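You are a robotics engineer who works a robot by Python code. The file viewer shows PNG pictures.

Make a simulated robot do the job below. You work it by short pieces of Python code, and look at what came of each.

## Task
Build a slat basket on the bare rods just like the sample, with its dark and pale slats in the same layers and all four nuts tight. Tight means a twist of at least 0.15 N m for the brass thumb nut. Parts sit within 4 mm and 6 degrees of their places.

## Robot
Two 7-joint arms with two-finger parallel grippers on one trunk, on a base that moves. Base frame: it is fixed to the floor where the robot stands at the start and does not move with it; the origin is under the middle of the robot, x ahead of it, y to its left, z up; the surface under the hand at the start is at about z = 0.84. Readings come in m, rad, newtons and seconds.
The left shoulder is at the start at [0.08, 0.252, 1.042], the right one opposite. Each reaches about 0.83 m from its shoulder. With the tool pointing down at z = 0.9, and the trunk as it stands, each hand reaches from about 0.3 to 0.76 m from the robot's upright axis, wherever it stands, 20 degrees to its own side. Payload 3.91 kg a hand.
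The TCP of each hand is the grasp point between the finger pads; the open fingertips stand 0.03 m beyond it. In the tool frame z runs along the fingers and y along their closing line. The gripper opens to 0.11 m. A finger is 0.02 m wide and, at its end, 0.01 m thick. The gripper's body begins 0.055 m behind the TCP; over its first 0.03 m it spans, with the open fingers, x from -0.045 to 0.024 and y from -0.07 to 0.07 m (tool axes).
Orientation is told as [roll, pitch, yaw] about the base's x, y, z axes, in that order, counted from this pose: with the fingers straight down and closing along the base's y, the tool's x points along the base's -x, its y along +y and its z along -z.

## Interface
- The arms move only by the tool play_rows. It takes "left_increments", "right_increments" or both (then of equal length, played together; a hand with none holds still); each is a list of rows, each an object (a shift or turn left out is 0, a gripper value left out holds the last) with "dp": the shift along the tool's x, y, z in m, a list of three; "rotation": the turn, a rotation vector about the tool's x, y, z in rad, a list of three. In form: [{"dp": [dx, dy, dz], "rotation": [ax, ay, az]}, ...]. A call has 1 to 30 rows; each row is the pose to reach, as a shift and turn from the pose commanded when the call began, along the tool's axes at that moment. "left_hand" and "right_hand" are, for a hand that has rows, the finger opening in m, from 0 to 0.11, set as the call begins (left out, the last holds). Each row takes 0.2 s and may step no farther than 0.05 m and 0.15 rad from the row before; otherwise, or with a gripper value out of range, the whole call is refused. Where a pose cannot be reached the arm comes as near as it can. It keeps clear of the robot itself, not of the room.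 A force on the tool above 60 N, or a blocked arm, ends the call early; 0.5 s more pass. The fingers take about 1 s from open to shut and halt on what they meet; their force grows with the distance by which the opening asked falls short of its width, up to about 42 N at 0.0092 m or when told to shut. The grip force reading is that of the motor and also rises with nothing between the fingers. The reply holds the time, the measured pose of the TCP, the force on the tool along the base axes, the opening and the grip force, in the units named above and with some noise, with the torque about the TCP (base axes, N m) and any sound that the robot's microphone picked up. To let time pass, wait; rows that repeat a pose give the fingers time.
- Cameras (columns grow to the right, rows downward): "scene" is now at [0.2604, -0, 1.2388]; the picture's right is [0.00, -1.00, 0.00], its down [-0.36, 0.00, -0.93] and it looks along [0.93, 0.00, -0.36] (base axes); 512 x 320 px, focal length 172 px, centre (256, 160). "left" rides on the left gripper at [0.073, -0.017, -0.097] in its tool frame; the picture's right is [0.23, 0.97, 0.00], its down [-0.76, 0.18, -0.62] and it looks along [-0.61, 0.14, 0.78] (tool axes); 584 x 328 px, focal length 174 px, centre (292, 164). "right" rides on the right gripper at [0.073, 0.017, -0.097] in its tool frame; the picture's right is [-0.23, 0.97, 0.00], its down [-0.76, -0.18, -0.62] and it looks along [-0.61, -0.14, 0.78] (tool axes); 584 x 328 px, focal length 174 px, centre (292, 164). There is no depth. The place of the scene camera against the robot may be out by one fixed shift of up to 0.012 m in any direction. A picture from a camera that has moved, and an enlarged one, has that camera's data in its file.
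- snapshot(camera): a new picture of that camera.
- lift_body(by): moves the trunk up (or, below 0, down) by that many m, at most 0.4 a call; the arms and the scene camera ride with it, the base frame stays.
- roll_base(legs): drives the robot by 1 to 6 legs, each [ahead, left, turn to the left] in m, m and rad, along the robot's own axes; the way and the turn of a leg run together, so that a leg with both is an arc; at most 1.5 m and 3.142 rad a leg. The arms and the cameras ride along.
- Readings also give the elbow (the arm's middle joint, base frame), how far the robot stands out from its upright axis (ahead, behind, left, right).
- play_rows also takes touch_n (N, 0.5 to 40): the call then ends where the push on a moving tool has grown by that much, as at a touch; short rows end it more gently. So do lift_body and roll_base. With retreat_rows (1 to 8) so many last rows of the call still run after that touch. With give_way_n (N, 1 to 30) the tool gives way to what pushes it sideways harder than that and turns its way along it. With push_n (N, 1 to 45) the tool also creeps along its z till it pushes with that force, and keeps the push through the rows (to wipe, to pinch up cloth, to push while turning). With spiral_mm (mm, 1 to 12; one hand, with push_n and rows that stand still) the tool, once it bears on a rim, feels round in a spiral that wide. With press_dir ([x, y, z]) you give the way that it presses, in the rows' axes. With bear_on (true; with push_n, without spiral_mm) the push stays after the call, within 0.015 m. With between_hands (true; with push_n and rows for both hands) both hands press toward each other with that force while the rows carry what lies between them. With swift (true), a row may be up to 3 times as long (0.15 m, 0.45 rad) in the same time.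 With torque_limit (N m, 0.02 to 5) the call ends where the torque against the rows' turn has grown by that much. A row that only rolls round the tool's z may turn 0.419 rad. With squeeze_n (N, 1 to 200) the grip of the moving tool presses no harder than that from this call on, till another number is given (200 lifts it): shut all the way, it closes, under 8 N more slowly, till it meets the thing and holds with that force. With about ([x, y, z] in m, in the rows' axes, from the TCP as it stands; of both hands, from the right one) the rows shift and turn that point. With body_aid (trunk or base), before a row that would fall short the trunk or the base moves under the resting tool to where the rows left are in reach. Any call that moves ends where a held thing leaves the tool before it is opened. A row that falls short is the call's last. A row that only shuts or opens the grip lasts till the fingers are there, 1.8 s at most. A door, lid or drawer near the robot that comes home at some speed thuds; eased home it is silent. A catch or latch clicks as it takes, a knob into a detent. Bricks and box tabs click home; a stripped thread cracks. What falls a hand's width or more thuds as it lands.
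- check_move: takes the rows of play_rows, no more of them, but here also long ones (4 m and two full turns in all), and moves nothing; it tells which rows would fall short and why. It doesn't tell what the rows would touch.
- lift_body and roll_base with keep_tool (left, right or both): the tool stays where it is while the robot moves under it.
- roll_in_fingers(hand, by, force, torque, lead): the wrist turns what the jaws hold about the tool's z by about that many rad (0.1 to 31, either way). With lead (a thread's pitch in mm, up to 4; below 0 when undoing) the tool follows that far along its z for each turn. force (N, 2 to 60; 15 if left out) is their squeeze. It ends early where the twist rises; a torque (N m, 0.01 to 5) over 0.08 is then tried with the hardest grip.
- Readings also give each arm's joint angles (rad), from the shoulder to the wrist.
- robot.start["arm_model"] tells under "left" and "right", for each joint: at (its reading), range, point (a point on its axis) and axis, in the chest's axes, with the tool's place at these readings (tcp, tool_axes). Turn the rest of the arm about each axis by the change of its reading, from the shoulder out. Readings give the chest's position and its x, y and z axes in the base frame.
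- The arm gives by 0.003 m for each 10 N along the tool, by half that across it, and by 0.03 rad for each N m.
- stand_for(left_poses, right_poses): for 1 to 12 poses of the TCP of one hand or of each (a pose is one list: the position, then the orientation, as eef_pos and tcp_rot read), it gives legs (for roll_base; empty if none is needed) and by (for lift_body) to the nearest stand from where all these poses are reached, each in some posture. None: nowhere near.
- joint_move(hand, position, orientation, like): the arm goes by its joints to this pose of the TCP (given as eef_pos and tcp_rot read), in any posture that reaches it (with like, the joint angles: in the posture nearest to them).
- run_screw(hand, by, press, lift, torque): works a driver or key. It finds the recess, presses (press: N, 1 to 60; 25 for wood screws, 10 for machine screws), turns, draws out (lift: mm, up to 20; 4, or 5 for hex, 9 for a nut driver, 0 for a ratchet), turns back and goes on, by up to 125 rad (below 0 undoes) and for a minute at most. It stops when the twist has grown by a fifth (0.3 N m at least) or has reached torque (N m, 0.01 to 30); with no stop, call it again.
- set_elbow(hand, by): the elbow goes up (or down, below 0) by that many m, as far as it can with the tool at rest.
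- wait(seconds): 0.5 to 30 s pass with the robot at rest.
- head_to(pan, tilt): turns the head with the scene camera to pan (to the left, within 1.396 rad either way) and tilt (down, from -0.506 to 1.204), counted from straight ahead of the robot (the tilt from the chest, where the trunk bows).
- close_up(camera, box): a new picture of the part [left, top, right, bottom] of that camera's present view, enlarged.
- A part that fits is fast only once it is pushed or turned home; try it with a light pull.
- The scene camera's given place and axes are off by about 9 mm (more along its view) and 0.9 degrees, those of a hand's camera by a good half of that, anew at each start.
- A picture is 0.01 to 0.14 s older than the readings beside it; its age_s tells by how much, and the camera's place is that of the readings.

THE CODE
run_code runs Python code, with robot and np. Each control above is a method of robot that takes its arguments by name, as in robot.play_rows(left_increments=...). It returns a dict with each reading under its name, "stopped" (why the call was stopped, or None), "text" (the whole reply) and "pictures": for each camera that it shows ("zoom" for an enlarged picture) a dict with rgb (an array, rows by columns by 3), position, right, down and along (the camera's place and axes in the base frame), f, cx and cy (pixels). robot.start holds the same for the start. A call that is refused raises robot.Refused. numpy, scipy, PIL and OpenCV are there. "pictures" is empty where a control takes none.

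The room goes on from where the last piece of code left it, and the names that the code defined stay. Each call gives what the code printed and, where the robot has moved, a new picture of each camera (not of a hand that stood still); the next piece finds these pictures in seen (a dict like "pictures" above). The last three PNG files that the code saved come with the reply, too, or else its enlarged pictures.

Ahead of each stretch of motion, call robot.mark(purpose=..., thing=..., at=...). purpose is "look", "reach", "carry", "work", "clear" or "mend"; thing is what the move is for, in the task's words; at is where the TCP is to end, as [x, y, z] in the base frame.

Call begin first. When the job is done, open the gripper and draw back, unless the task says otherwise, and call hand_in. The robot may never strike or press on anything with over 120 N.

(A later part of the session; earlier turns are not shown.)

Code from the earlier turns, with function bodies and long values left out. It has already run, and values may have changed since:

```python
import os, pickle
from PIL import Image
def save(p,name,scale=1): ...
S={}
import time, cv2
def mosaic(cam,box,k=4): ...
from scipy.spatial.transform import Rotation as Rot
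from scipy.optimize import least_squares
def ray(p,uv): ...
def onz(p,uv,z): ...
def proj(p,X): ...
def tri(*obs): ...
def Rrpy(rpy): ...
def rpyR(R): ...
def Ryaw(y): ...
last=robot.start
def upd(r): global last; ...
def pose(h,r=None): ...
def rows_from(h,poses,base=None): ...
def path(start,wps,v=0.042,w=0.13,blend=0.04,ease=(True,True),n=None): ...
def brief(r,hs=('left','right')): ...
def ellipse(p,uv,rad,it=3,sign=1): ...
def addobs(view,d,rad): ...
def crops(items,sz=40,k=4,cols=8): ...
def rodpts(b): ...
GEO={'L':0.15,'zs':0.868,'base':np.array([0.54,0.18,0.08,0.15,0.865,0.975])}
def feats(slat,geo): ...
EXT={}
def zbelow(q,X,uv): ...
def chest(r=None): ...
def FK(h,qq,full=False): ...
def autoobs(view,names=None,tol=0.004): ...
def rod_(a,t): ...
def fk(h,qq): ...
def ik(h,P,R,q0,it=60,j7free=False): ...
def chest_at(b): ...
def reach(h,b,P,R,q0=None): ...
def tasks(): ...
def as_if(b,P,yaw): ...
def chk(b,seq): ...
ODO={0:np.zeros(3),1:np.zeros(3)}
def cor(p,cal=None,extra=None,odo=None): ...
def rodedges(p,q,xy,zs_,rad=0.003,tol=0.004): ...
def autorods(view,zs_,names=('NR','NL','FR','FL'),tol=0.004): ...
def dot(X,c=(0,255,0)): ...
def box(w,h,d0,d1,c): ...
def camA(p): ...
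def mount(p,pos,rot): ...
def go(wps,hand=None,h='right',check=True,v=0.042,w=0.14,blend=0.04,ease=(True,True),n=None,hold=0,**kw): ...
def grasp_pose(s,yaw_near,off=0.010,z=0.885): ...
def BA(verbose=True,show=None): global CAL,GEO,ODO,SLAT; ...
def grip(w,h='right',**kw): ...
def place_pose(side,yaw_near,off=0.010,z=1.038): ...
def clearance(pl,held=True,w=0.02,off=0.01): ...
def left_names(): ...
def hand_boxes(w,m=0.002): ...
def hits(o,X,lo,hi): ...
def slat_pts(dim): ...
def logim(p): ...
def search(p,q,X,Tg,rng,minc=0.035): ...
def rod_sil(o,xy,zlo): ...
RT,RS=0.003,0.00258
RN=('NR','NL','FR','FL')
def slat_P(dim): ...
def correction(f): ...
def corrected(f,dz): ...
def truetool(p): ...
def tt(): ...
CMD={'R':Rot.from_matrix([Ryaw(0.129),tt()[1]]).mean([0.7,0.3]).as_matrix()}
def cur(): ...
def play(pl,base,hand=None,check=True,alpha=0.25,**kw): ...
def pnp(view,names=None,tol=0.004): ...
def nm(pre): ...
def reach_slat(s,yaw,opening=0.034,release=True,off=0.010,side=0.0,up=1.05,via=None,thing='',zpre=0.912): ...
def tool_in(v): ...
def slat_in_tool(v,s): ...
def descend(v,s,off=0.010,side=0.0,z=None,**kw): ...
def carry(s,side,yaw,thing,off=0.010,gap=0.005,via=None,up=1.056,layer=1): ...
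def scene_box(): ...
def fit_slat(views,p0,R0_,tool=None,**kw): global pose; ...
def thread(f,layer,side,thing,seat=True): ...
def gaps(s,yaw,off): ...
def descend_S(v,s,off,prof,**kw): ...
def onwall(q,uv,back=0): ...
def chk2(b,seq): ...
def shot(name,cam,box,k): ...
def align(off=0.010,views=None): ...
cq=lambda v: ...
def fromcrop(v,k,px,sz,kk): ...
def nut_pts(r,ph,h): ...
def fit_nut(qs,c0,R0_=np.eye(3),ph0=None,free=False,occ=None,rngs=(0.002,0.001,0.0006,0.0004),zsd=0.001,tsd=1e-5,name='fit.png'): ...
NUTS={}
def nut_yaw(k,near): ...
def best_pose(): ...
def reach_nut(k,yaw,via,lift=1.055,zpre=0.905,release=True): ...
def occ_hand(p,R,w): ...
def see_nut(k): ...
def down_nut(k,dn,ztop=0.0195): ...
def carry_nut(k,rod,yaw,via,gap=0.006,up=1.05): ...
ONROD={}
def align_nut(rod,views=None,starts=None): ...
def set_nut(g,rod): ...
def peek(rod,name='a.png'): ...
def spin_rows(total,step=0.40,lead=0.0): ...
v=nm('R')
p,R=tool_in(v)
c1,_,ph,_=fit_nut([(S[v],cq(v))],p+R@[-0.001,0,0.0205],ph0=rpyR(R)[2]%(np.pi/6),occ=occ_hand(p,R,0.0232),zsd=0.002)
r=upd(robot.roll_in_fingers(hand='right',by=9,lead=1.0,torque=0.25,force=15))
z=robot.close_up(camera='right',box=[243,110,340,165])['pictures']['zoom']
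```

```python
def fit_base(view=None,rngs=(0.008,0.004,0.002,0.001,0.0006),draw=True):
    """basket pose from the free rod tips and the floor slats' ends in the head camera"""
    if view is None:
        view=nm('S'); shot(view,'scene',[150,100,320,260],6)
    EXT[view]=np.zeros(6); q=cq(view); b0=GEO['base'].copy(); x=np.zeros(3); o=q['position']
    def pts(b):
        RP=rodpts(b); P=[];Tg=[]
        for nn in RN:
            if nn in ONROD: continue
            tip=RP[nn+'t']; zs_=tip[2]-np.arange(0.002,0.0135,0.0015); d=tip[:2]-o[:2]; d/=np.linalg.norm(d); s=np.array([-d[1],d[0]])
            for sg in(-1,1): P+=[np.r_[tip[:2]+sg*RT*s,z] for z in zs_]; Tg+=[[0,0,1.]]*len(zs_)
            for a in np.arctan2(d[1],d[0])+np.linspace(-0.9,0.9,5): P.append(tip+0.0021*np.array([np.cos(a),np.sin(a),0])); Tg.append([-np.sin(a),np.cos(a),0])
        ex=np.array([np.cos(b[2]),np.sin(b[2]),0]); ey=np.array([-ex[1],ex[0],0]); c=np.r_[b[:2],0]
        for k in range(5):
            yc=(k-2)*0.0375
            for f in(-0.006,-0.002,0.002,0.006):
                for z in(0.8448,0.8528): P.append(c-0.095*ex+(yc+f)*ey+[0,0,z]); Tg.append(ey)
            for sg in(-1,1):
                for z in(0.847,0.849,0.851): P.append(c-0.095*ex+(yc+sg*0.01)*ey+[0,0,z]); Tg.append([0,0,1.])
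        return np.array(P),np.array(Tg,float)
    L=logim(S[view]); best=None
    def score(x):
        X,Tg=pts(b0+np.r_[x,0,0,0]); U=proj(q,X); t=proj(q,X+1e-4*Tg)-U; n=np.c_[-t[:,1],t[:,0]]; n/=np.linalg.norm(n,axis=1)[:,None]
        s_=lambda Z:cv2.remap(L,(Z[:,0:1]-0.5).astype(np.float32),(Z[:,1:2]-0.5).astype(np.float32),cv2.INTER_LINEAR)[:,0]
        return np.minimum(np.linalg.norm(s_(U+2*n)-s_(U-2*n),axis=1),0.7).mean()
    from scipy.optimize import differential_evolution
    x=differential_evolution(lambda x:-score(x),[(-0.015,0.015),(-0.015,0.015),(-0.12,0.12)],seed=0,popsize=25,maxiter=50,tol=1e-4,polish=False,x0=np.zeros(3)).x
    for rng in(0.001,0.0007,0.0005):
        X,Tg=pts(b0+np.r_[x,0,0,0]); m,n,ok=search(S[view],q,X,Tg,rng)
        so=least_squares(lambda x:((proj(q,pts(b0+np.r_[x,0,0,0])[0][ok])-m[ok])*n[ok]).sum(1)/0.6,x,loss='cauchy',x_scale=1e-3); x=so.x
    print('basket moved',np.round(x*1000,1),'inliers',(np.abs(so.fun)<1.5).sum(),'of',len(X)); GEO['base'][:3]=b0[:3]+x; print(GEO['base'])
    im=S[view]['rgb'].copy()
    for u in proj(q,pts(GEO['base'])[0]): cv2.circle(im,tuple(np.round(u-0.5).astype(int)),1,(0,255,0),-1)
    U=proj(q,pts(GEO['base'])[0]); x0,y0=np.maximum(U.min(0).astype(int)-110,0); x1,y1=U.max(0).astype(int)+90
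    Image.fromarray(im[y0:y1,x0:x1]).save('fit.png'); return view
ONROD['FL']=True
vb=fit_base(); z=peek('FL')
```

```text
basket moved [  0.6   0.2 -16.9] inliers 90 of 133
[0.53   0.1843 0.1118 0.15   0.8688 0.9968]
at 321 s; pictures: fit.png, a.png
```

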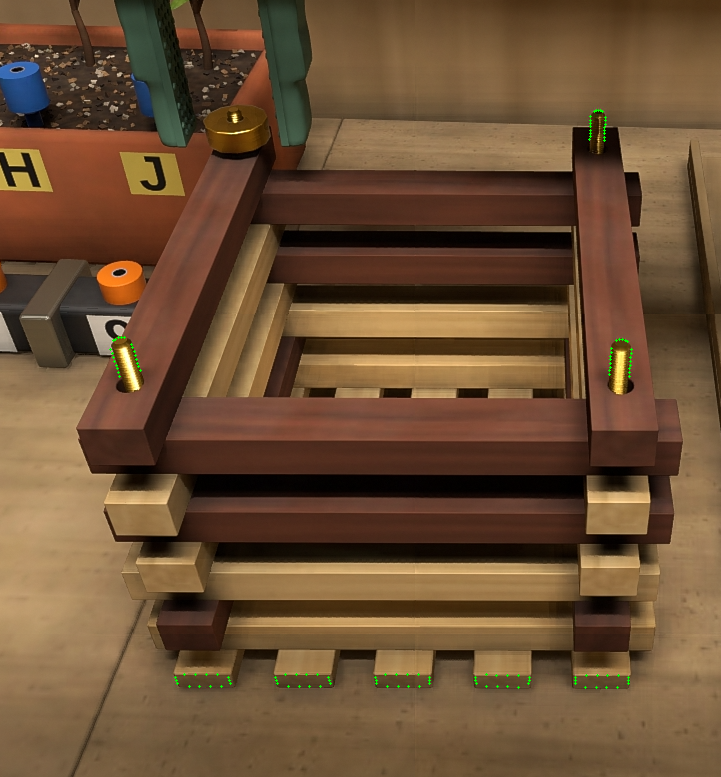

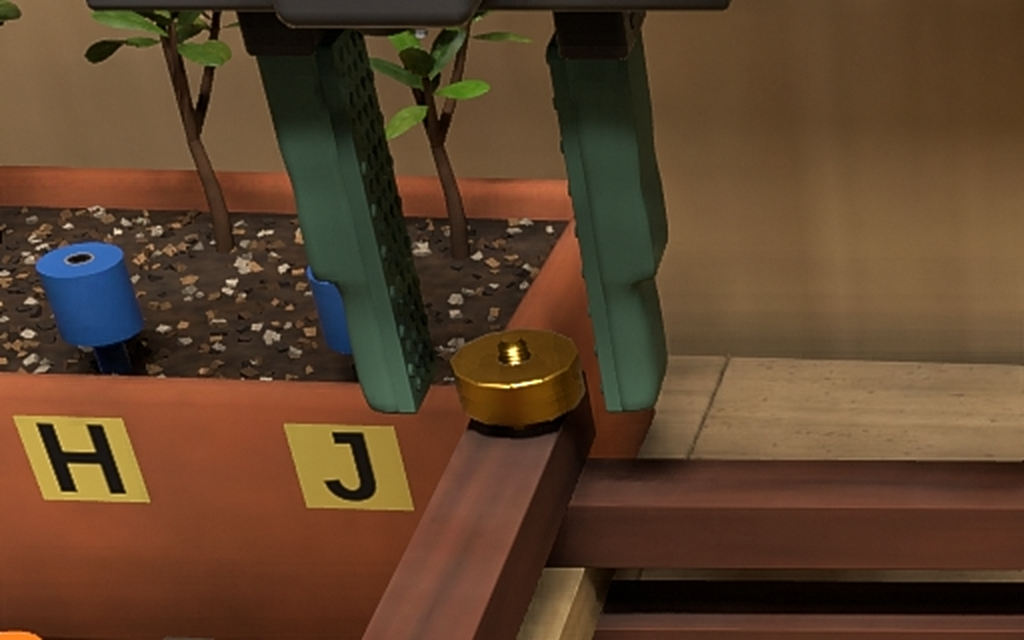

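```python
def resync(): CMD['R']=Rot.from_matrix([tt()[1],Ryaw(rpyR(tt()[1])[2])]).mean().as_matrix()
def reach_nut(k,yaw,via,lift=1.05,zpre=0.905):
    resync(); b=(best_pose()[0],CMD['R']); c=NUTS[k][0]; gR=Ryaw(nut_yaw(k,yaw))
    wps=[(np.r_[b[0][:2],lift+0.012],b[1])]+via+[(np.r_[c[:2],0.955],gR),(np.r_[c[:2],zpre],gR)]
    pl=path(b,wps,w=0.14,v=0.045,blend=0.03); cl=clearance([b]+pl,held=False,w=0.038); print(cl,np.round([x[0]-b[0] for x in pl[:4]],3).tolist()); assert cl[3:].min()>=10
    robot.mark(purpose='reach',thing='brass thumb nut',at=[round(c[0],3),round(c[1],3),0.884])
    return play(pl,b,hand=0.038)
r=reach_nut('C',-1.05,[([0.675,0.10,1.04],Ryaw(-2.0))],lift=1.043)
dn=see_nut('C')
```

```text
[  0.   0.  24.  25.  29.  47.  43.  30.  24.  28.  49.  78.  93. 122. 129. 126. 125.] [[0.0, 0.0, 0.013], [0.005, -0.011, 0.039], [0.011, -0.024, 0.041], [0.022, -0.047, 0.039]]
t 325.2 true [ 0.7483 -0.0501  0.9034] err mm [-1.4  0.4 -1.6] mrad [ 4.1  7.7 -5.1] F [-0.3, -0.8, 0.4] M [0.02, 0.0, -0.02] w 0.0373 gf 0.1 q [ 2.29  1.19 -1.57  1.39 -1.54  1.7  -0.93] elb z 1.0553
nut [ 0.7488 -0.0505  0.8629] phase 0.268 r 12.50 h 9.20 tilt [-0. -0.] inliers 52 of 55
nut in tool [-0.8  0.6 40.4] seen - known [-0.9  0.  -0.9] readings [ 0.7483 -0.0501  0.9034] [ 0.7501 -0.0519  0.903 ]
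at 325 s; pictures: scene, right, fit.png
```

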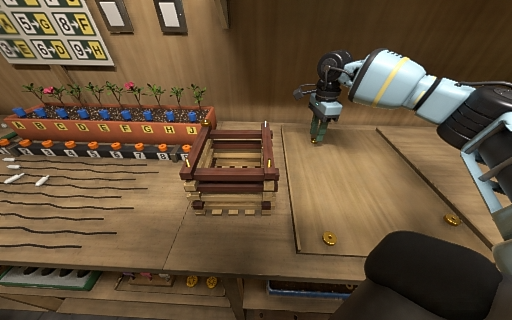

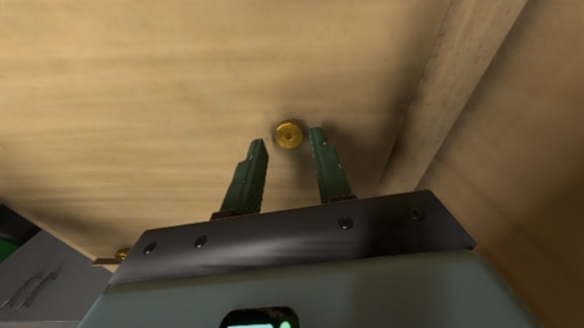

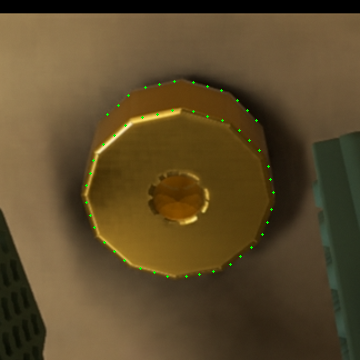

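```python
dn=down_nut('C',dn)
r=carry_nut('C','FR',0.92,[([0.675,0.04,1.04],Ryaw(-0.05))],gap=0.007)
g=align_nut('FR')
```

```text
t 326.6 true [ 0.7477 -0.0502  0.884 ] err mm [-1.1  0.3  1.6] mrad [-2.1  5.7  3.2] F [-0.5, 0.6, 1.0] M [0.01, 0.0, 0.01] w 0.0373 gf 0.2 q [ 2.25  1.19 -1.58  1.41 -1.55  1.66 -0.93] elb z 1.0495
nut [ 0.7491 -0.05    0.8636] phase 0.263 r 12.50 h 9.20 tilt [-0. -0.] inliers 51 of 55
nut in tool [-0.2  1.5 20.4] seen - known [-0.6  0.6 -0.3] readings [ 0.7477 -0.0502  0.884 ] [ 0.7502 -0.0521  0.8827]
clear [124. 124. 126. 120. 115. 112. 111. 111. 111. 103.  88.  74.  58.  44.  32.  24.  20.  20.  21.  18.  10.]
t 331.7 true [0.6156 0.1183 1.0359] err mm [ 2.7  0.2 -0.9] mrad [-1.5 -0.3 -6.9] F [0.2, -0.9, -0.7] M [-0.02, 0.01, 0.01] w 0.0232 gf 42.4 q [ 2.51  0.83 -1.49  1.54 -1.34  1.91 -2.59] elb z 1.1169
nut [0.6156 0.1182 1.0168] phase 0.030 r 12.50 h 9.20 tilt [-0.  0.] inliers 40 of 41
starts [[0.4863, 0.0, -0.0004], [0.4817, 0.0, -0.0008], [0.4735, -0.0004, -0.0008]]
R62 nut n53 0.35; NL n27 1.12 FR n6 0.61 ext [-0.4 -0.4  0.2 -0.  -0.2  3.8]
S63 nut n23 0.17; NR n27 0.26 NL n27 0.45 FR n20 0.22 ext [-0.   0.   0.1  0.2 -0.  -0.2]
nut bottom - tip mm [ 1.48 -0.23  7.23] sd [0.21 0.11 0.2 ] nut in tool [-0.01  0.21 19.1 ] base moved [ 0.69  0.18 -0.46] tool rpy [-0.0012  0.001   0.9131]
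at 332 s; pictures: scene, right, fit.png
```

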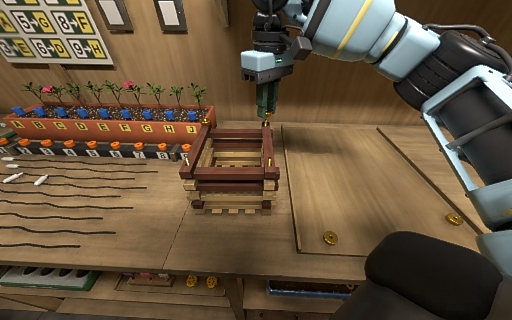

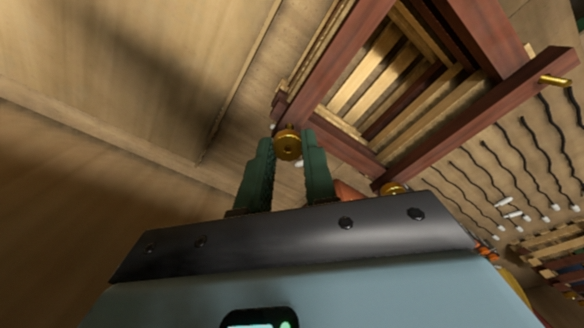

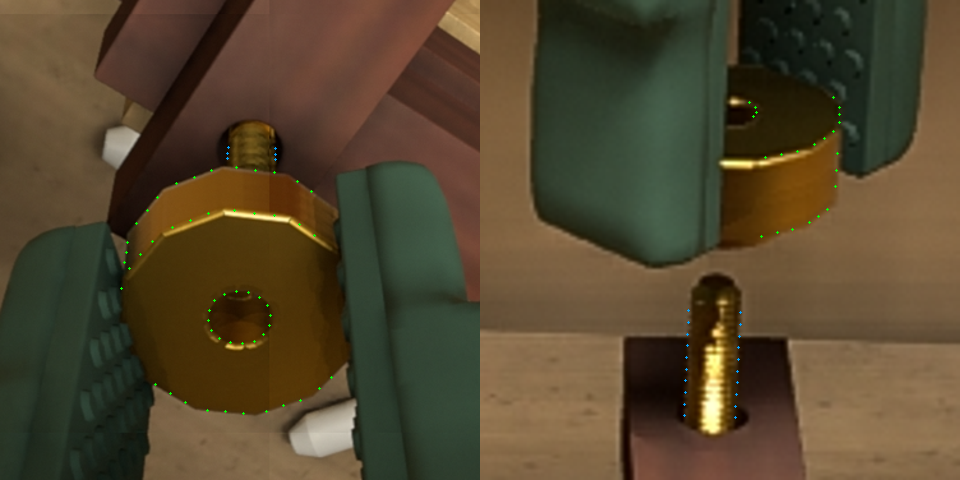

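```python
def set_nut(g,rod):
    b=cur(); e=g['e']; p1=b[0]-[e[0],e[1],0]; gap=e[2]; z0=best_pose()[0][2]
    robot.mark(purpose='work',thing='brass thumb nut onto the rod',at=np.round(p1-[0,0,gap+0.012],3).tolist())
    r=play([(p1-[0,0,z],b[1]) for z in(0.25*gap,0.6*gap,0.9*gap,gap+0.002,gap+0.005,gap+0.008,gap+0.0105,gap+0.0125,gap+0.014)],b,touch_n=4,alpha=0.1)
    d=z0-best_pose()[0][2]-gap; print('sunk %.1f mm over the tip'%(d*1000)); return d
d=set_nut(g,'FR'); z=peek('FR')
```

```text
t 333.9 true [0.6133 0.1182 1.0163] err mm [-0.9 -0.4  1.6] mrad [0.9 2.1 1.9] F [-0.2, 0.0, 3.1] M [0.0, 0.06, 0.02] w 0.0231 gf 41.8 q [ 2.48  0.85 -1.49  1.58 -1.35  1.87 -2.58] elb z 1.107
sunk 13.0 mm over the tip
at 334 s; pictures: scene, right, a.png
```

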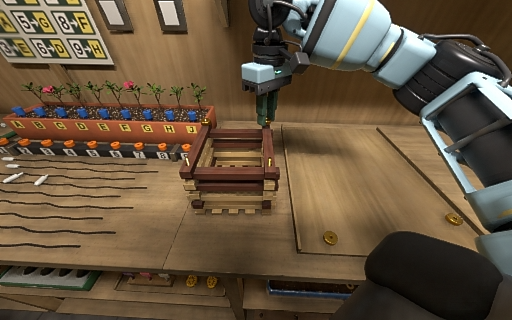

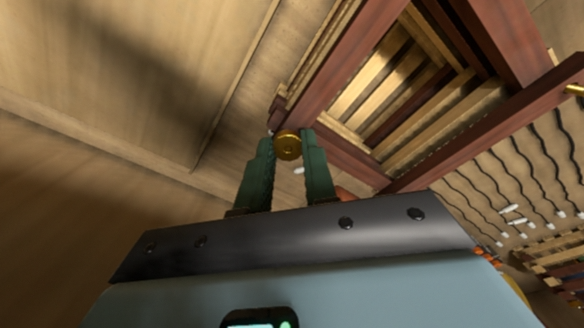

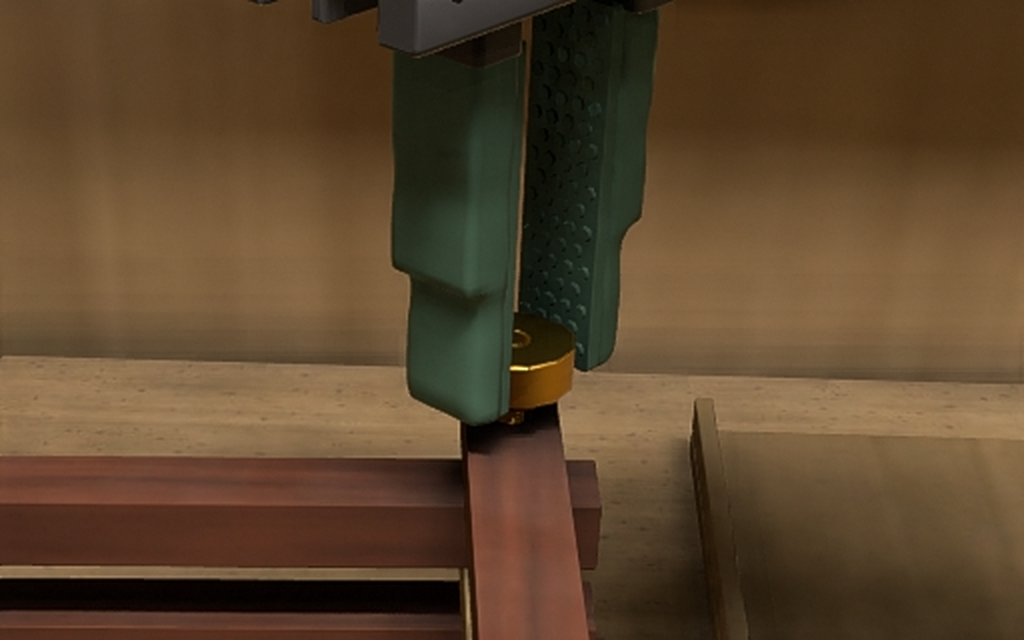

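```python
STROKE=10*np.pi/6
def rep(r): print('t %.1f'%r['clock'],'z',r['right_eef_pos'],'F',r['right_force'],'M',r['right_moment'],'w',r['right_gripper_width'],'gf',r['right_grasp_force'],'j7',r['right_joint angles'][6],r['stopped'] or '',[l for l in r['text'].split('\n') if 'sound' in l or 'heard' in l])
ZERO={'dp':[0,0,0]}
def fwd(first=False,amount=STROKE):
    if first: r=robot.play_rows(right_increments=spin_rows(amount),push_n=4,torque_limit=0.10)
    else: r=robot.play_rows(right_increments=[ZERO]+spin_rows(amount,lead=0.001),right_hand=0.020,torque_limit=0.10)
    rep(upd(r)); return r
def back(rise=0.0,amount=STROKE):
    rows=spin_rows(-amount)
    for i,x in enumerate(rows): x['dp']=[0,0,-rise*min(1,(i+1)/2)]
    r=upd(robot.play_rows(right_increments=[ZERO]+rows,right_hand=0.034)); rep(r); return r
def nutview(name='b.png'):
    z=robot.close_up(camera='right',box=[243,112,340,167])['pictures']['zoom']; return z['rgb']
robot.mark(purpose='work',thing='screw down brass thumb nut',at=[0.613,0.118,1.013])
ims=[nutview()]
r=fwd(True); ims.append(nutview())
if not r['stopped']:
    back(0.0018); r=fwd(); ims.append(nutview())
Image.fromarray(np.hstack([i[:,130:430] for i in ims])).save('b.png')
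```

```text
t 338.0 z [0.6149, 0.1179, 1.015] F [1.4, -0.1, 3.5] M [0.01, 0.01, 0.02] w 0.0231 gf 42.3 j7 2.639  []
t 342.5 z [0.6154, 0.1182, 1.0154] F [0.9, -0.6, 0.7] M [-0.02, -0.01, -0.02] w 0.0343 gf 0.0 j7 -2.587  []
t 346.5 z [0.6149, 0.1184, 1.0145] F [-0.3, 0.9, -0.1] M [-0.02, 0.01, 0.01] w 0.0248 gf 20.3 j7 2.594  []
at 346 s; pictures: scene, right, b.png
```

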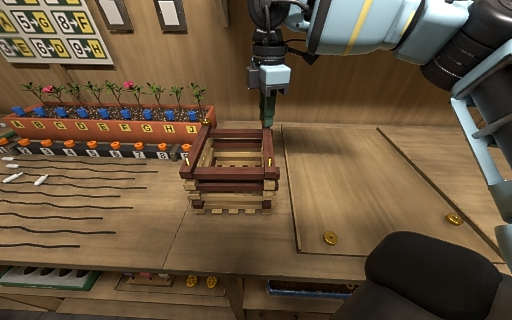

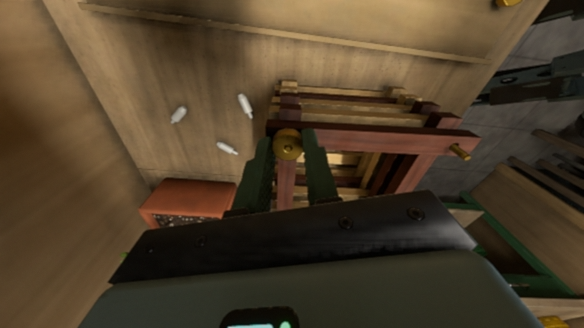

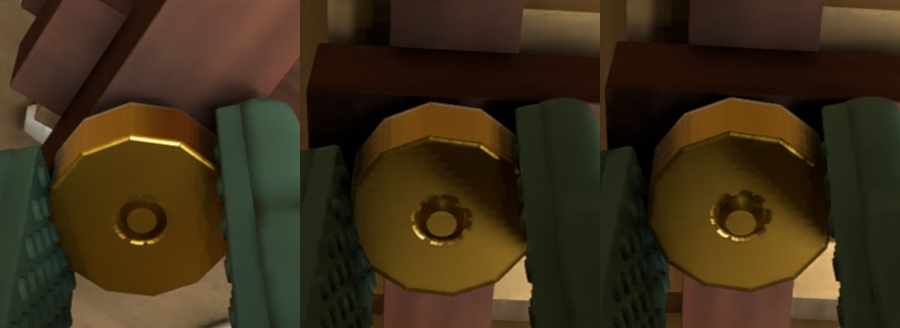

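```python
ims=[]
for i in range(2):
    back(0.0004 if i==0 else 0); r=fwd(); ims.append(nutview())
    if r['stopped']: break
robot.mark(purpose='work',thing='tighten brass thumb nut',at=[0.613,0.118,1.012])
r=upd(robot.roll_in_fingers(hand='right',by=9,lead=1.0,torque=0.25,force=15)); brief(r,('right',)); ims.append(nutview())
Image.fromarray(np.hstack([i[:,130:430] for i in ims])).save('b.png'); z=peek('FR')
```

```text
t 350.3 z [0.6154, 0.1179, 1.0147] F [-0.5, 0.3, -0.4] M [-0.03, -0.04, 0.01] w 0.0338 gf 0.1 j7 -2.583  []
t 354.3 z [0.6136, 0.117, 1.0135] F [-0.3, 0.1, 0.7] M [-0.01, -0.02, -0.01] w 0.0247 gf 20.9 j7 2.599  []
t 358.4 z [0.6143, 0.1151, 1.0145] F [-0.1, 0.4, -0.5] M [0.01, -0.02, -0.04] w 0.0338 gf 0.0 j7 -2.585  []
t 362.3 z [0.6143, 0.1154, 1.013] F [3.9, -0.9, 1.0] M [-0.04, -0.01, 0.04] w 0.0236 gf 15.9 j7 2.592  []
t 402.2 stopped: the twist at the wrist rose to the torque asked for
  right pos [0.6141, 0.1158, 1.0128] rot [0.0, -0.007, 3.139] F [-0.6, -0.2, 1.0] M [-0.02, 0.0, -0.03] w 0.0374 gf 0.0 q [2.321, 0.831, -1.271, 1.585, -1.443, 1.983, 1.499]
  | fingers rolled: 5.829
  | strokes: 5
  | stopped: the twist at the wrist rose to the torque asked for
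  chest [0.0586, 0.0399, 1.0404] base [0.0071, -0.0074, 0.698]
at 402 s; pictures: scene, right, b.png, a.png
```

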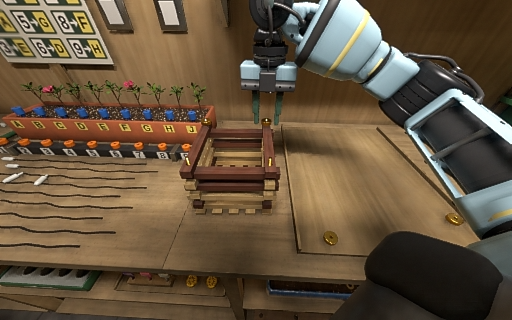

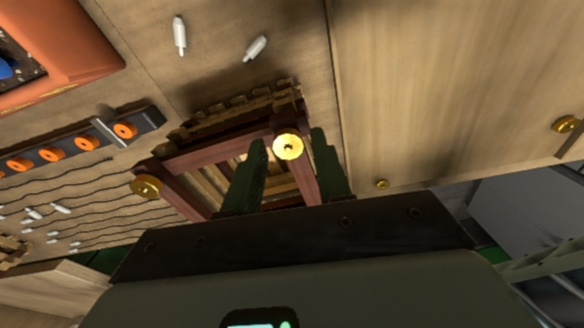

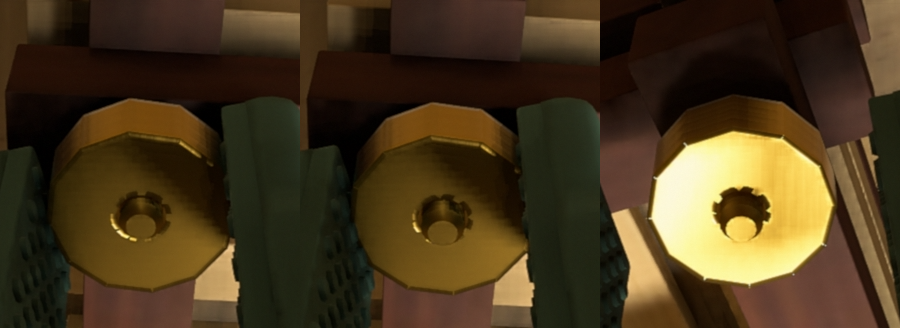

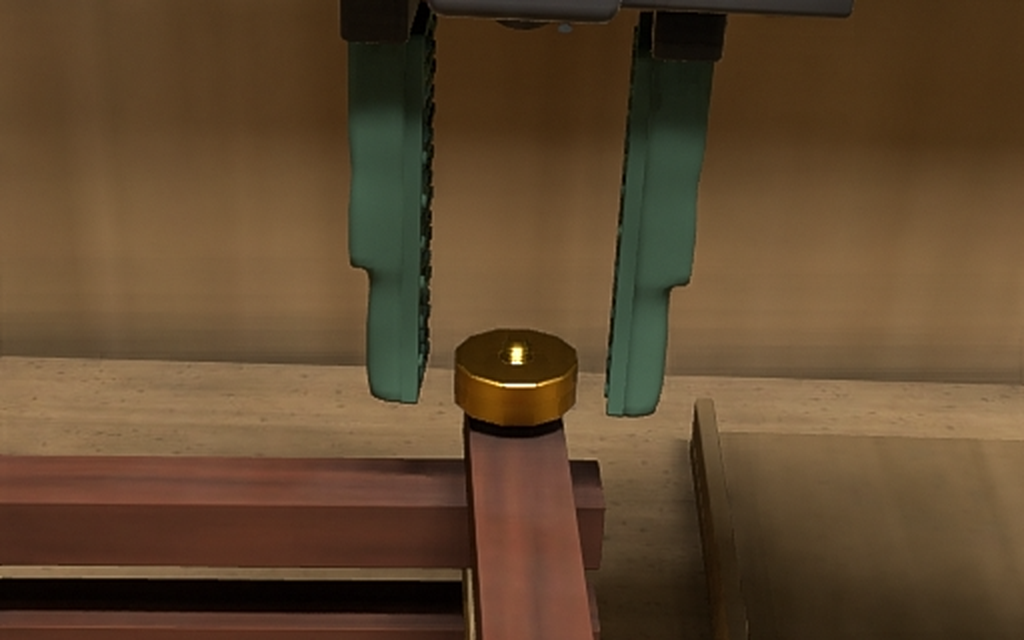

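```python
ONROD['FR']=True
vb=fit_base()
NUTS['A']=fit_nut([(S[v],cq(v)) for v in('Sc2','Sc3','R0','L0')],np.array([0.4705,-0.301,0.864]),name='a.png',rngs=(0.003,0.002,0.001,0.0006,0.0004))
RP=rodpts(GEO['base']); b=[0.0,0.06,0.30]
keep=last
print(chk2(b,[([0.60,0.0,1.055],-3.14),([0.47,-0.30,0.955],-1.6),([0.47,-0.30,0.884],-1.6),([0.47,-0.30,0.965],-1.6),([0.465,-0.05,1.05],-0.2),([*RP['NRt'][:2],1.05],1.1),([*RP['NRt'][:2],1.012],1.1),([*RP['NRt'][:2],1.012],-1.5),([*RP['NRt'][:2],1.012],-4.13)]))
print(chk2(b,[([0.465,0.1,1.055],-3.14),([0.3986,-0.0277,0.955],-1.6),([0.3986,-0.0277,0.884],-1.6),([0.3986,-0.0277,1.05],-1.0),([*RP['NLt'][:2],1.05],1.1),([*RP['NLt'][:2],1.012],1.1),([*RP['NLt'][:2],1.012],-1.5),([*RP['NLt'][:2],1.012],-4.13)]))
for k,P in(('B',[0.3986,-0.0277,0.884]),('NR',[*RP['NRt'][:2],1.016]),('NL',[*RP['NLt'][:2],1.016])): print(k,reach('right',b,P,Ryaw(0)))
```

```text
basket moved [ 0.4 -1.1 -6.8] inliers 67 of 112
[0.5304 0.1832 0.105  0.15   0.8688 0.9968]
nut [ 0.4701 -0.3008  0.8642] phase 0.437 r 12.38 h 9.20 tilt [-0. -0.] inliers 165 of 199
right hand would fall short: row 5, 6, 7, 8 (row 5: joint 1, 7 at its end (1 is at the shoulder); short by 0.086 m and 1.588 rad; another posture of the arm reaches the last pose; with body_aid the robot looks for a place from which the rows are in reach)
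right hand would fall short: row 5, 6, 7 (row 5: joint 1, 7 at its end (1 is at the shoulder); short by 0.032 m and 0.489 rad; another posture of the arm reaches the last pose; with body_aid the robot looks for a place from which the rows are in reach)
B (array([ 2.2454,  0.9493, -1.5367,  2.4282, -1.4559,  1.6011, -1.36  ]), np.float64(3.06594988096017e-16), array([ 0.4337, -0.3341,  1.0613]), np.float64(0.08510475552851915))
NR (array([ 2.5562,  0.5122, -1.5517,  1.8351, -1.1759,  1.6834, -1.4927]), np.float64(1.8246954205233183e-16), array([ 0.4599, -0.2044,  1.16  ]), np.float64(0.323723271970098))
NL (array([ 2.5544,  0.0621, -1.5836,  1.3935, -1.1807,  1.6511, -1.4968]), np.float64(1.80893988343138e-16), array([ 0.4429, -0.0565,  1.17  ]), np.float64(0.35599687921657064))
at 402 s; pictures: scene, fit.png, a.png
```

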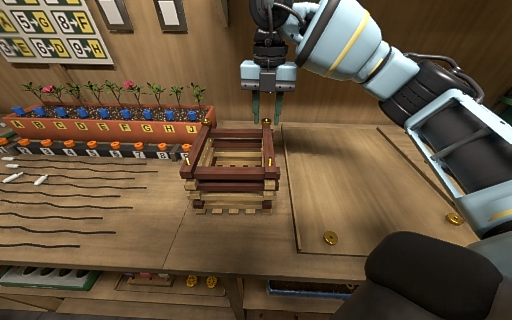

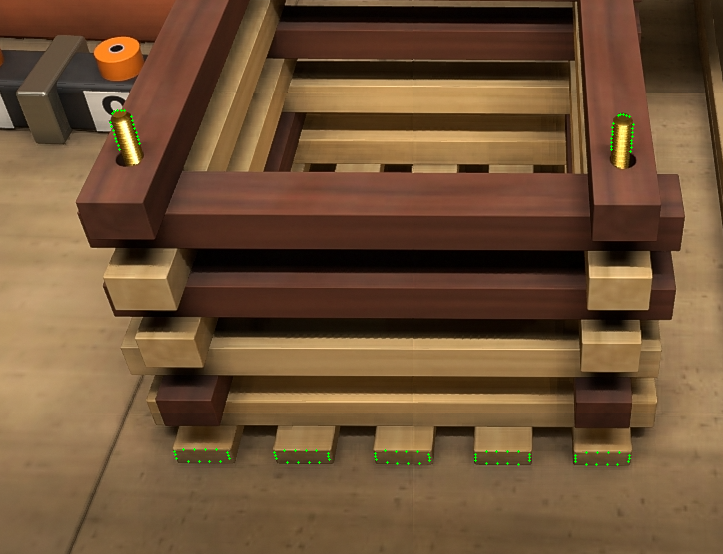

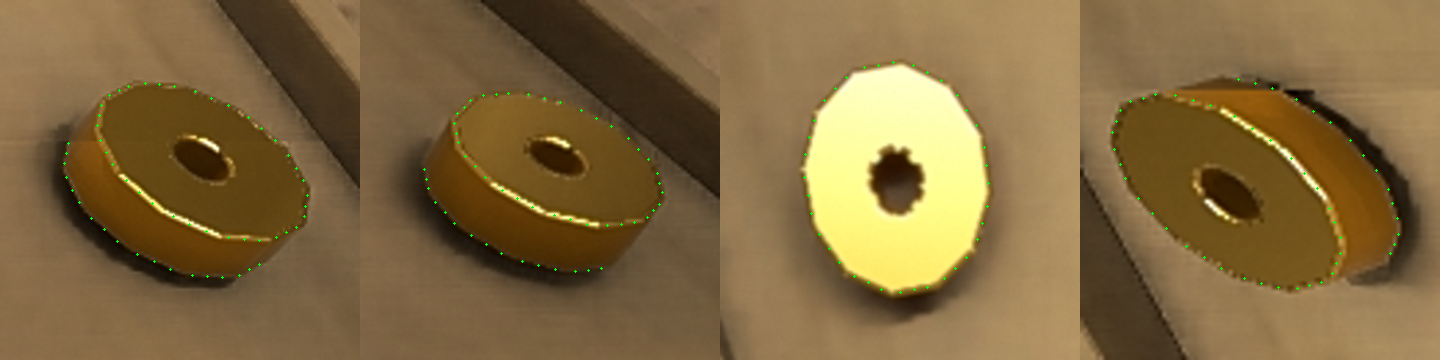

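```python
def chk3(b,seq,y0):
    bx,by,bt=last['robot x, y, heading']; p0,R0_=pose('right'); rows=[]
    for k,y in seq:
        d,_=as_if(b,k,y); rows.append({'dp':(R0_.T@(d-p0)).tolist(),'rotation':[0,0,-(y+bt-b[2]-y0)]})
    return robot.check_move(right_increments=rows)['text']
y0=3.139-2*np.pi
print(chk3(b,[([0.60,0.0,1.055],-3.14),([0.47,-0.30,0.955],-1.6),([0.47,-0.30,0.884],-1.6),([0.47,-0.30,0.965],-1.6),([0.465,-0.05,1.05],-0.2),([*RP['NRt'][:2],1.05],1.1),([*RP['NRt'][:2],1.012],1.1),([*RP['NRt'][:2],1.012],-1.5),([*RP['NRt'][:2],1.012],-4.13)],y0))
print(chk3(b,[([0.465,0.1,1.055],-3.14),([0.3986,-0.0277,0.955],-1.6),([0.3986,-0.0277,0.884],-1.6),([0.3986,-0.0277,1.05],-1.0),([*RP['NLt'][:2],1.05],1.1),([*RP['NLt'][:2],1.012],1.1),([*RP['NLt'][:2],1.012],-1.5),([*RP['NLt'][:2],1.012],-4.13)],y0))
```

```text
every row is in reach
every row is in reach
at 402 s; pictures: scene
```

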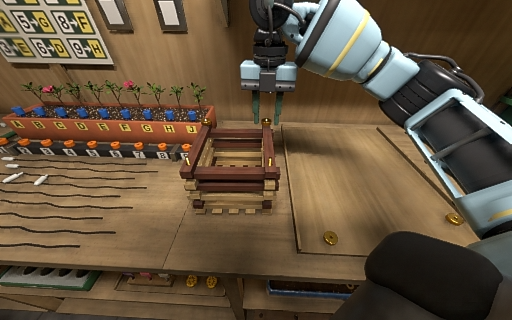

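```python
c=NUTS['A'][0]
robot.mark(purpose='reach',thing='brass thumb nut',at=[round(c[0],3),round(c[1],3),0.884])
resync(); b=(best_pose()[0],CMD['R'])
r=play([(b[0]+[0,0,z],b[1]) for z in(0.008,0.022,0.032,0.035)],b)
r=upd(robot.roll_base(legs=[[0.026,0.062,-0.398]])); brief(r)
STAND=3; ODO[3]=np.zeros(3); SCOFF=np.zeros(3)
resync(); b=(best_pose()[0],CMD['R']); gR=Ryaw(nut_yaw('A',-1.13))
pl=path(b,[(np.r_[c[:2]+[0.01,0.015],0.96],Ryaw(rpyR(gR)[2]-0.25)),(np.r_[c[:2],0.905],gR)],w=0.14,v=0.045); print(clearance([b]+pl,held=False,w=0.038))
r=play(pl,b,hand=0.038); dn=see_nut('A')
```

```text
t 403.4 true [0.6122 0.1184 1.0483] err mm [-1.2  1.7  0.3] mrad [-1.9  3.6  1. ] F [0.5, -0.7, 0.2] M [0.0, -0.02, 0.0] w 0.0374 gf 0.0 q [ 2.5   0.81 -1.44  1.52 -1.34  1.96  1.47] elb z 1.1154
t 405.2 stopped: None
  left pos [0.3147, 0.6409, 1.0879] rot [-0.005, 0.005, 0.45] F [0.0, 0.5, -0.1] M [0.0, -0.01, 0.03] w 0.1099 gf 0.0 q [2.939, 1.138, -1.85, 1.524, -1.26, 2.011, -2.581]
  right pos [0.6052, -0.0616, 1.0481] rot [0.001, -0.006, 2.74] F [0.8, -0.3, -0.1] M [-0.01, 0.01, 0.0] w 0.0374 gf 0.1 q [2.503, 0.812, -1.436, 1.518, -1.337, 1.957, 1.471]
  chest [0.0665, 0.0829, 1.0406] base [0.0019, 0.0647, 0.302]
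[142. 146. 156. 167. 174. 183. 194. 207. 211. 220. 232. 247. 257. 257. 259. 265. 270. 277. 282. 285.]
t 409.5 true [ 0.4696 -0.2998  0.9056] err mm [-0.5  1.   0.6] mrad [0.8 5.2 2.8] F [0.0, -0.3, 0.3] M [0.01, -0.04, 0.0] w 0.0374 gf 0.1 q [ 2.33  1.74 -1.48  2.16 -1.45  1.79 -1.28] elb z 1.028
nut [ 0.4705 -0.3022  0.8637] phase 0.450 r 12.50 h 9.20 tilt [ 0. -0.] inliers 51 of 55
nut in tool [-2.7 -0.  41.9] seen - known [ 0.4 -1.5 -0.5] readings [ 0.4696 -0.2998  0.9056] [ 0.4709 -0.3002  0.9049]
at 410 s; pictures: scene, right, left, fit.png
```

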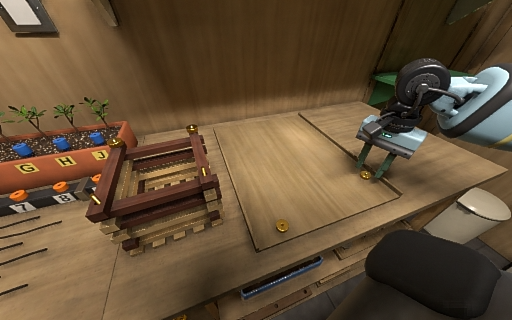

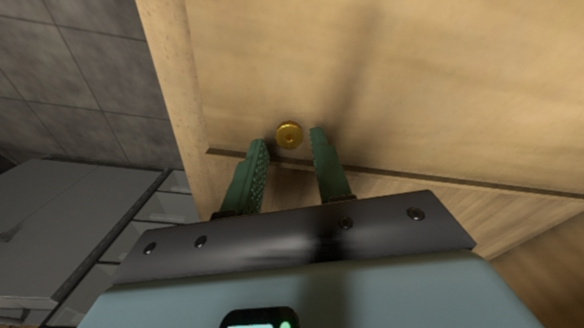

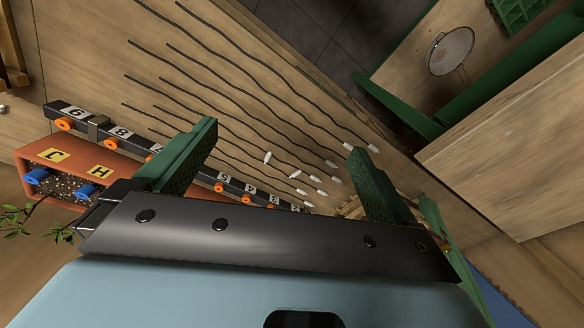

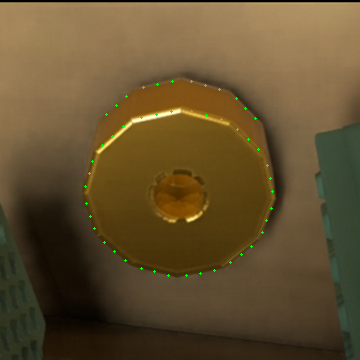

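```python
vb=nm('S'); shot(vb,'scene',[70,110,240,270],6); fit_base(vb); os.replace('fit.png','c.png')
dn=down_nut('A',dn)
r=carry_nut('A','NR',1.05,[([0.465,-0.08,1.045],Ryaw(0.1))],gap=0.007)
def two_views():
    a,b=nm('R'),nm('S'); shot(a,'right',[0,0,584,218],6); shot(b,'scene',[70,120,240,226],6); return a,b
g=align_nut('NR',two_views())
```

```text
basket moved [ 0.  -0.2  0.9] inliers 61 of 112
[0.5305 0.183  0.1059 0.15   0.8688 0.9968]
t 410.8 true [ 0.4703 -0.3015  0.8832] err mm [-0.2  0.7 -0. ] mrad [0.1 6.  1.5] F [0.6, -0.7, -1.2] M [-0.01, 0.01, 0.03] w 0.0374 gf 0.0 q [ 2.28  1.76 -1.52  2.17 -1.49  1.72 -1.29] elb z 1.024
nut [ 0.4708 -0.302   0.8641] phase 0.450 r 12.50 h 9.20 tilt [ 0. -0.] inliers 54 of 55
nut in tool [-0.7  0.3 19.1] seen - known [ 0.7 -1.2 -0.1] readings [ 0.4703 -0.3015  0.8832] [ 0.4713 -0.3021  0.8816]
clear [287. 287. 279. 272. 260. 249. 236. 213. 194. 178. 164. 150. 126. 101.  76.  54.  35.  25.  22.  18.  10.]
t 415.8 true [0.4665 0.0998 1.0376] err mm [ 2.7 -0.7  0.8] mrad [-0.5  3.4  2.3] F [-0.6, 0.0, -0.7] M [-0.01, -0.01, 0.0] w 0.0231 gf 41.9 q [ 2.53  0.51 -1.41  1.79 -1.18  1.81 -2.53] elb z 1.1414
nut [0.4664 0.0993 1.0193] phase 0.403 r 12.50 h 9.20 tilt [-0.  0.] inliers 38 of 39
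starts [[0.4626, 0.0, -0.0004], [0.4622, 0.0, 0.0], [0.439, 0.0, -0.0008]]
R68 nut n48 0.61; NR n8 0.18 ext [ 0.   0.  -0.3  0.4 -0.1  0.1]
S69 nut n22 0.29; NR n6 0.18 NL n27 0.49 ext [-0.1 -0.   0.2  0.  -0.   0. ]
nut bottom - tip mm [ 2.28 -1.4   9.41] sd [0.17 0.13 0.53] nut in tool [ 0.45 -0.08 18.04] base moved [ 0.45  0.13 -2.38] tool rpy [0.0027 0.0021 1.0523]
at 416 s; pictures: scene, right, c.png, fit.png
```

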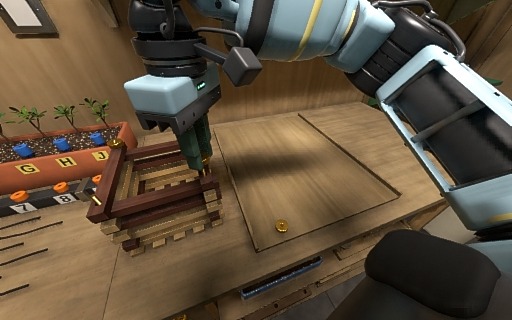

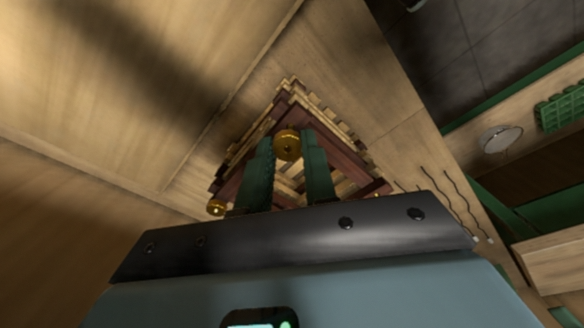

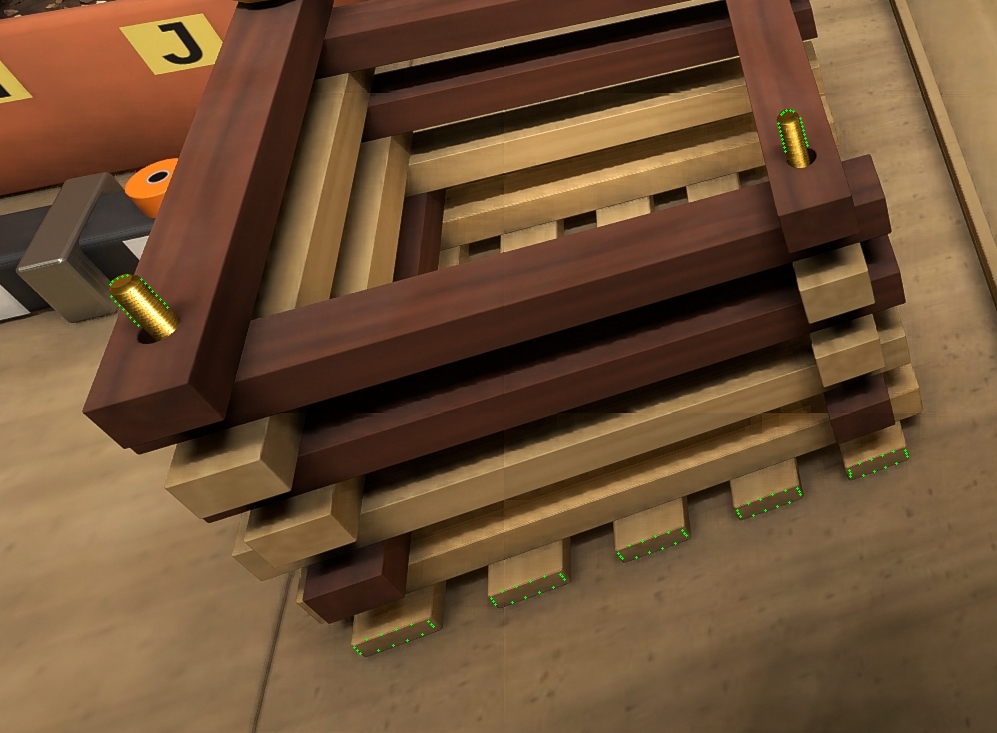

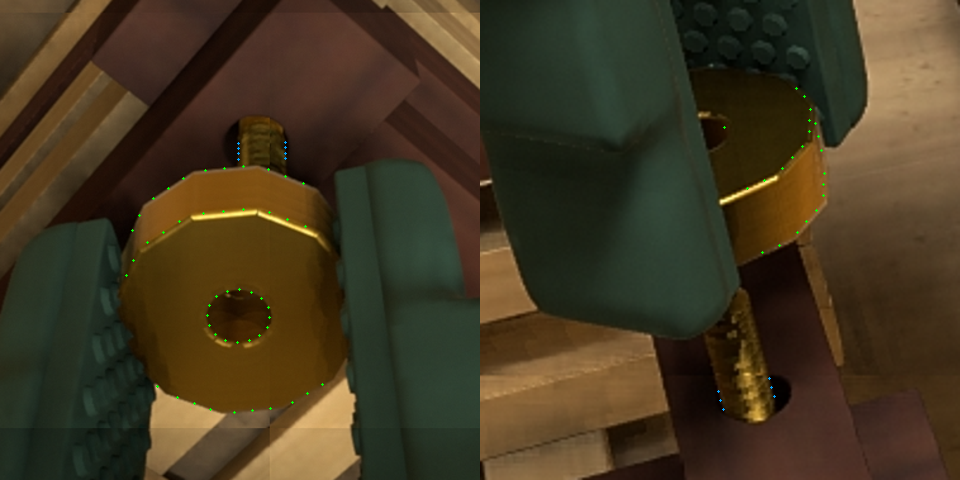

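```python
d=set_nut(g,'NR'); ims=[nutview()]
if d>0.009:
    robot.mark(purpose='work',thing='screw down brass thumb nut',at=[0.464,0.10,1.013])
    r=fwd(True); ims.append(nutview())
    if not r['stopped']:
        back(0.0035); r=fwd(); ims.append(nutview())
Image.fromarray(np.hstack([i[:,130:430] for i in ims])).save('b.png')
```

```text
t 417.4 true [0.4626 0.1018 1.0275] err mm [-1.6  0.6 13.3] mrad [ 0.   1.3 -1.4] F [1.0, 0.6, 0.5] M [-0.01, -0.05, 0.0] w 0.0231 gf 41.9 q [ 2.52  0.51 -1.42  1.82 -1.19  1.8  -2.51] elb z 1.1376
  | stopped in row 5 (right hand): the force on the tool changed by as much as was asked; the commanded pose now lies on the row's line, as far along as the tool got
sunk 0.0 mm over the tip
at 417 s; pictures: scene, right, b.png
```

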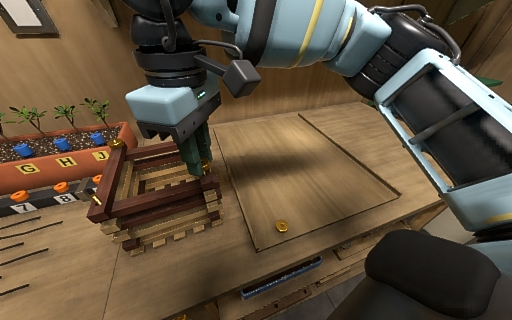

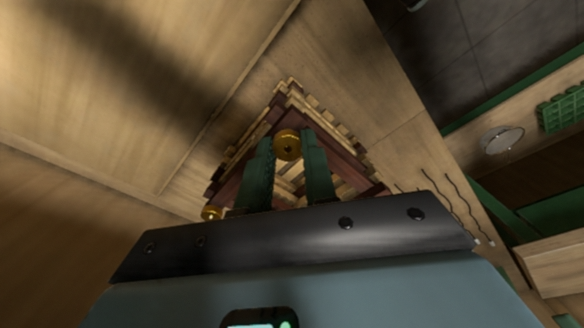

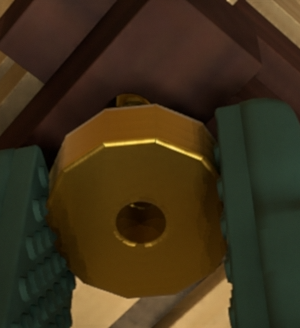

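```python
g=align_nut('NR',two_views())
```

```text
nut [0.4625 0.1013 1.0093] phase 0.413 r 12.50 h 9.20 tilt [-0.  0.] inliers 38 of 41
starts [[0.4786, 0.0, 0.0012], [0.4728, 0.0, 0.0008], [0.4627, 0.0, 0.0004]]
R70 nut n48 0.45; ext [ 0.4 -0.2  0.3  0.5 -0.2  0. ]
S71 nut n22 0.28; NL n27 0.58 ext [-0.1  0.   0.1  0.1  0.   0. ]
nut bottom - tip mm [-1.23  0.4   0.1 ] sd [1.26 0.36 0.79] nut in tool [ 0.53 -0.07 17.88] base moved [ 0.31  0.12 -1.49] tool rpy [0.0018 0.0012 1.0491]
at 417 s; pictures: fit.png
```

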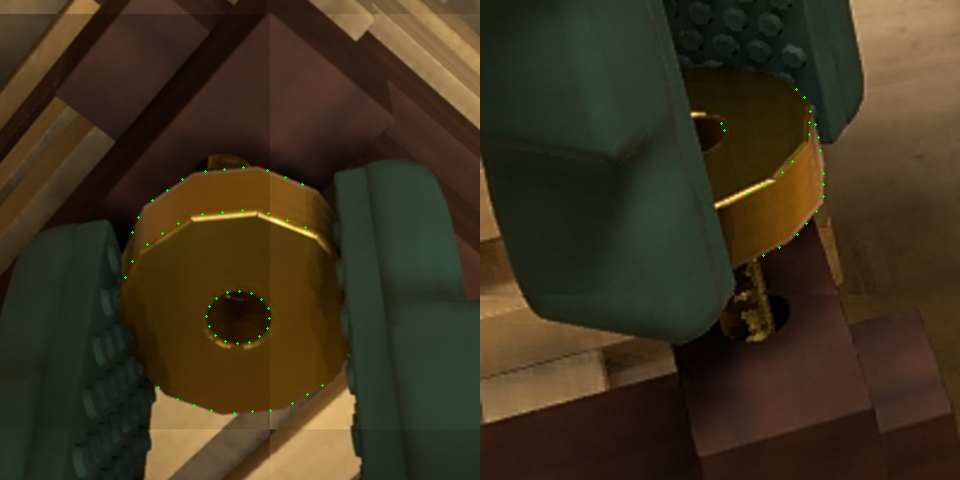

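```python
robot.mark(purpose='mend',thing='brass thumb nut onto the rod',at=[0.464,0.101,1.015])
b=cur(); z0=best_pose()[0][2]; dl=np.array([0.0012,-0.0006,0])
r=play([(b[0]+dl*fq-[0,0,z],b[1]) for fq,z in((0.6,0),(1,0.0004),(1,0.0015),(1,0.004),(1,0.007),(1,0.010),(1,0.0125),(1,0.014))],b,touch_n=4.5,alpha=0.1)
d=z0-best_pose()[0][2]; print('sunk',d); Image.fromarray(nutview()).save('b.png')
```

```text
t 419.2 true [0.4654 0.1007 1.0157] err mm [ 1.6 -0.5  2.2] mrad [-0.5  0.2  2.4] F [0.3, -0.8, -0.2] M [-0.02, -0.03, 0.03] w 0.0231 gf 42.4 q [ 2.49  0.52 -1.43  1.84 -1.21  1.78 -2.51] elb z 1.1279
sunk 0.012790237082395794
at 419 s; pictures: scene, right, b.png
```

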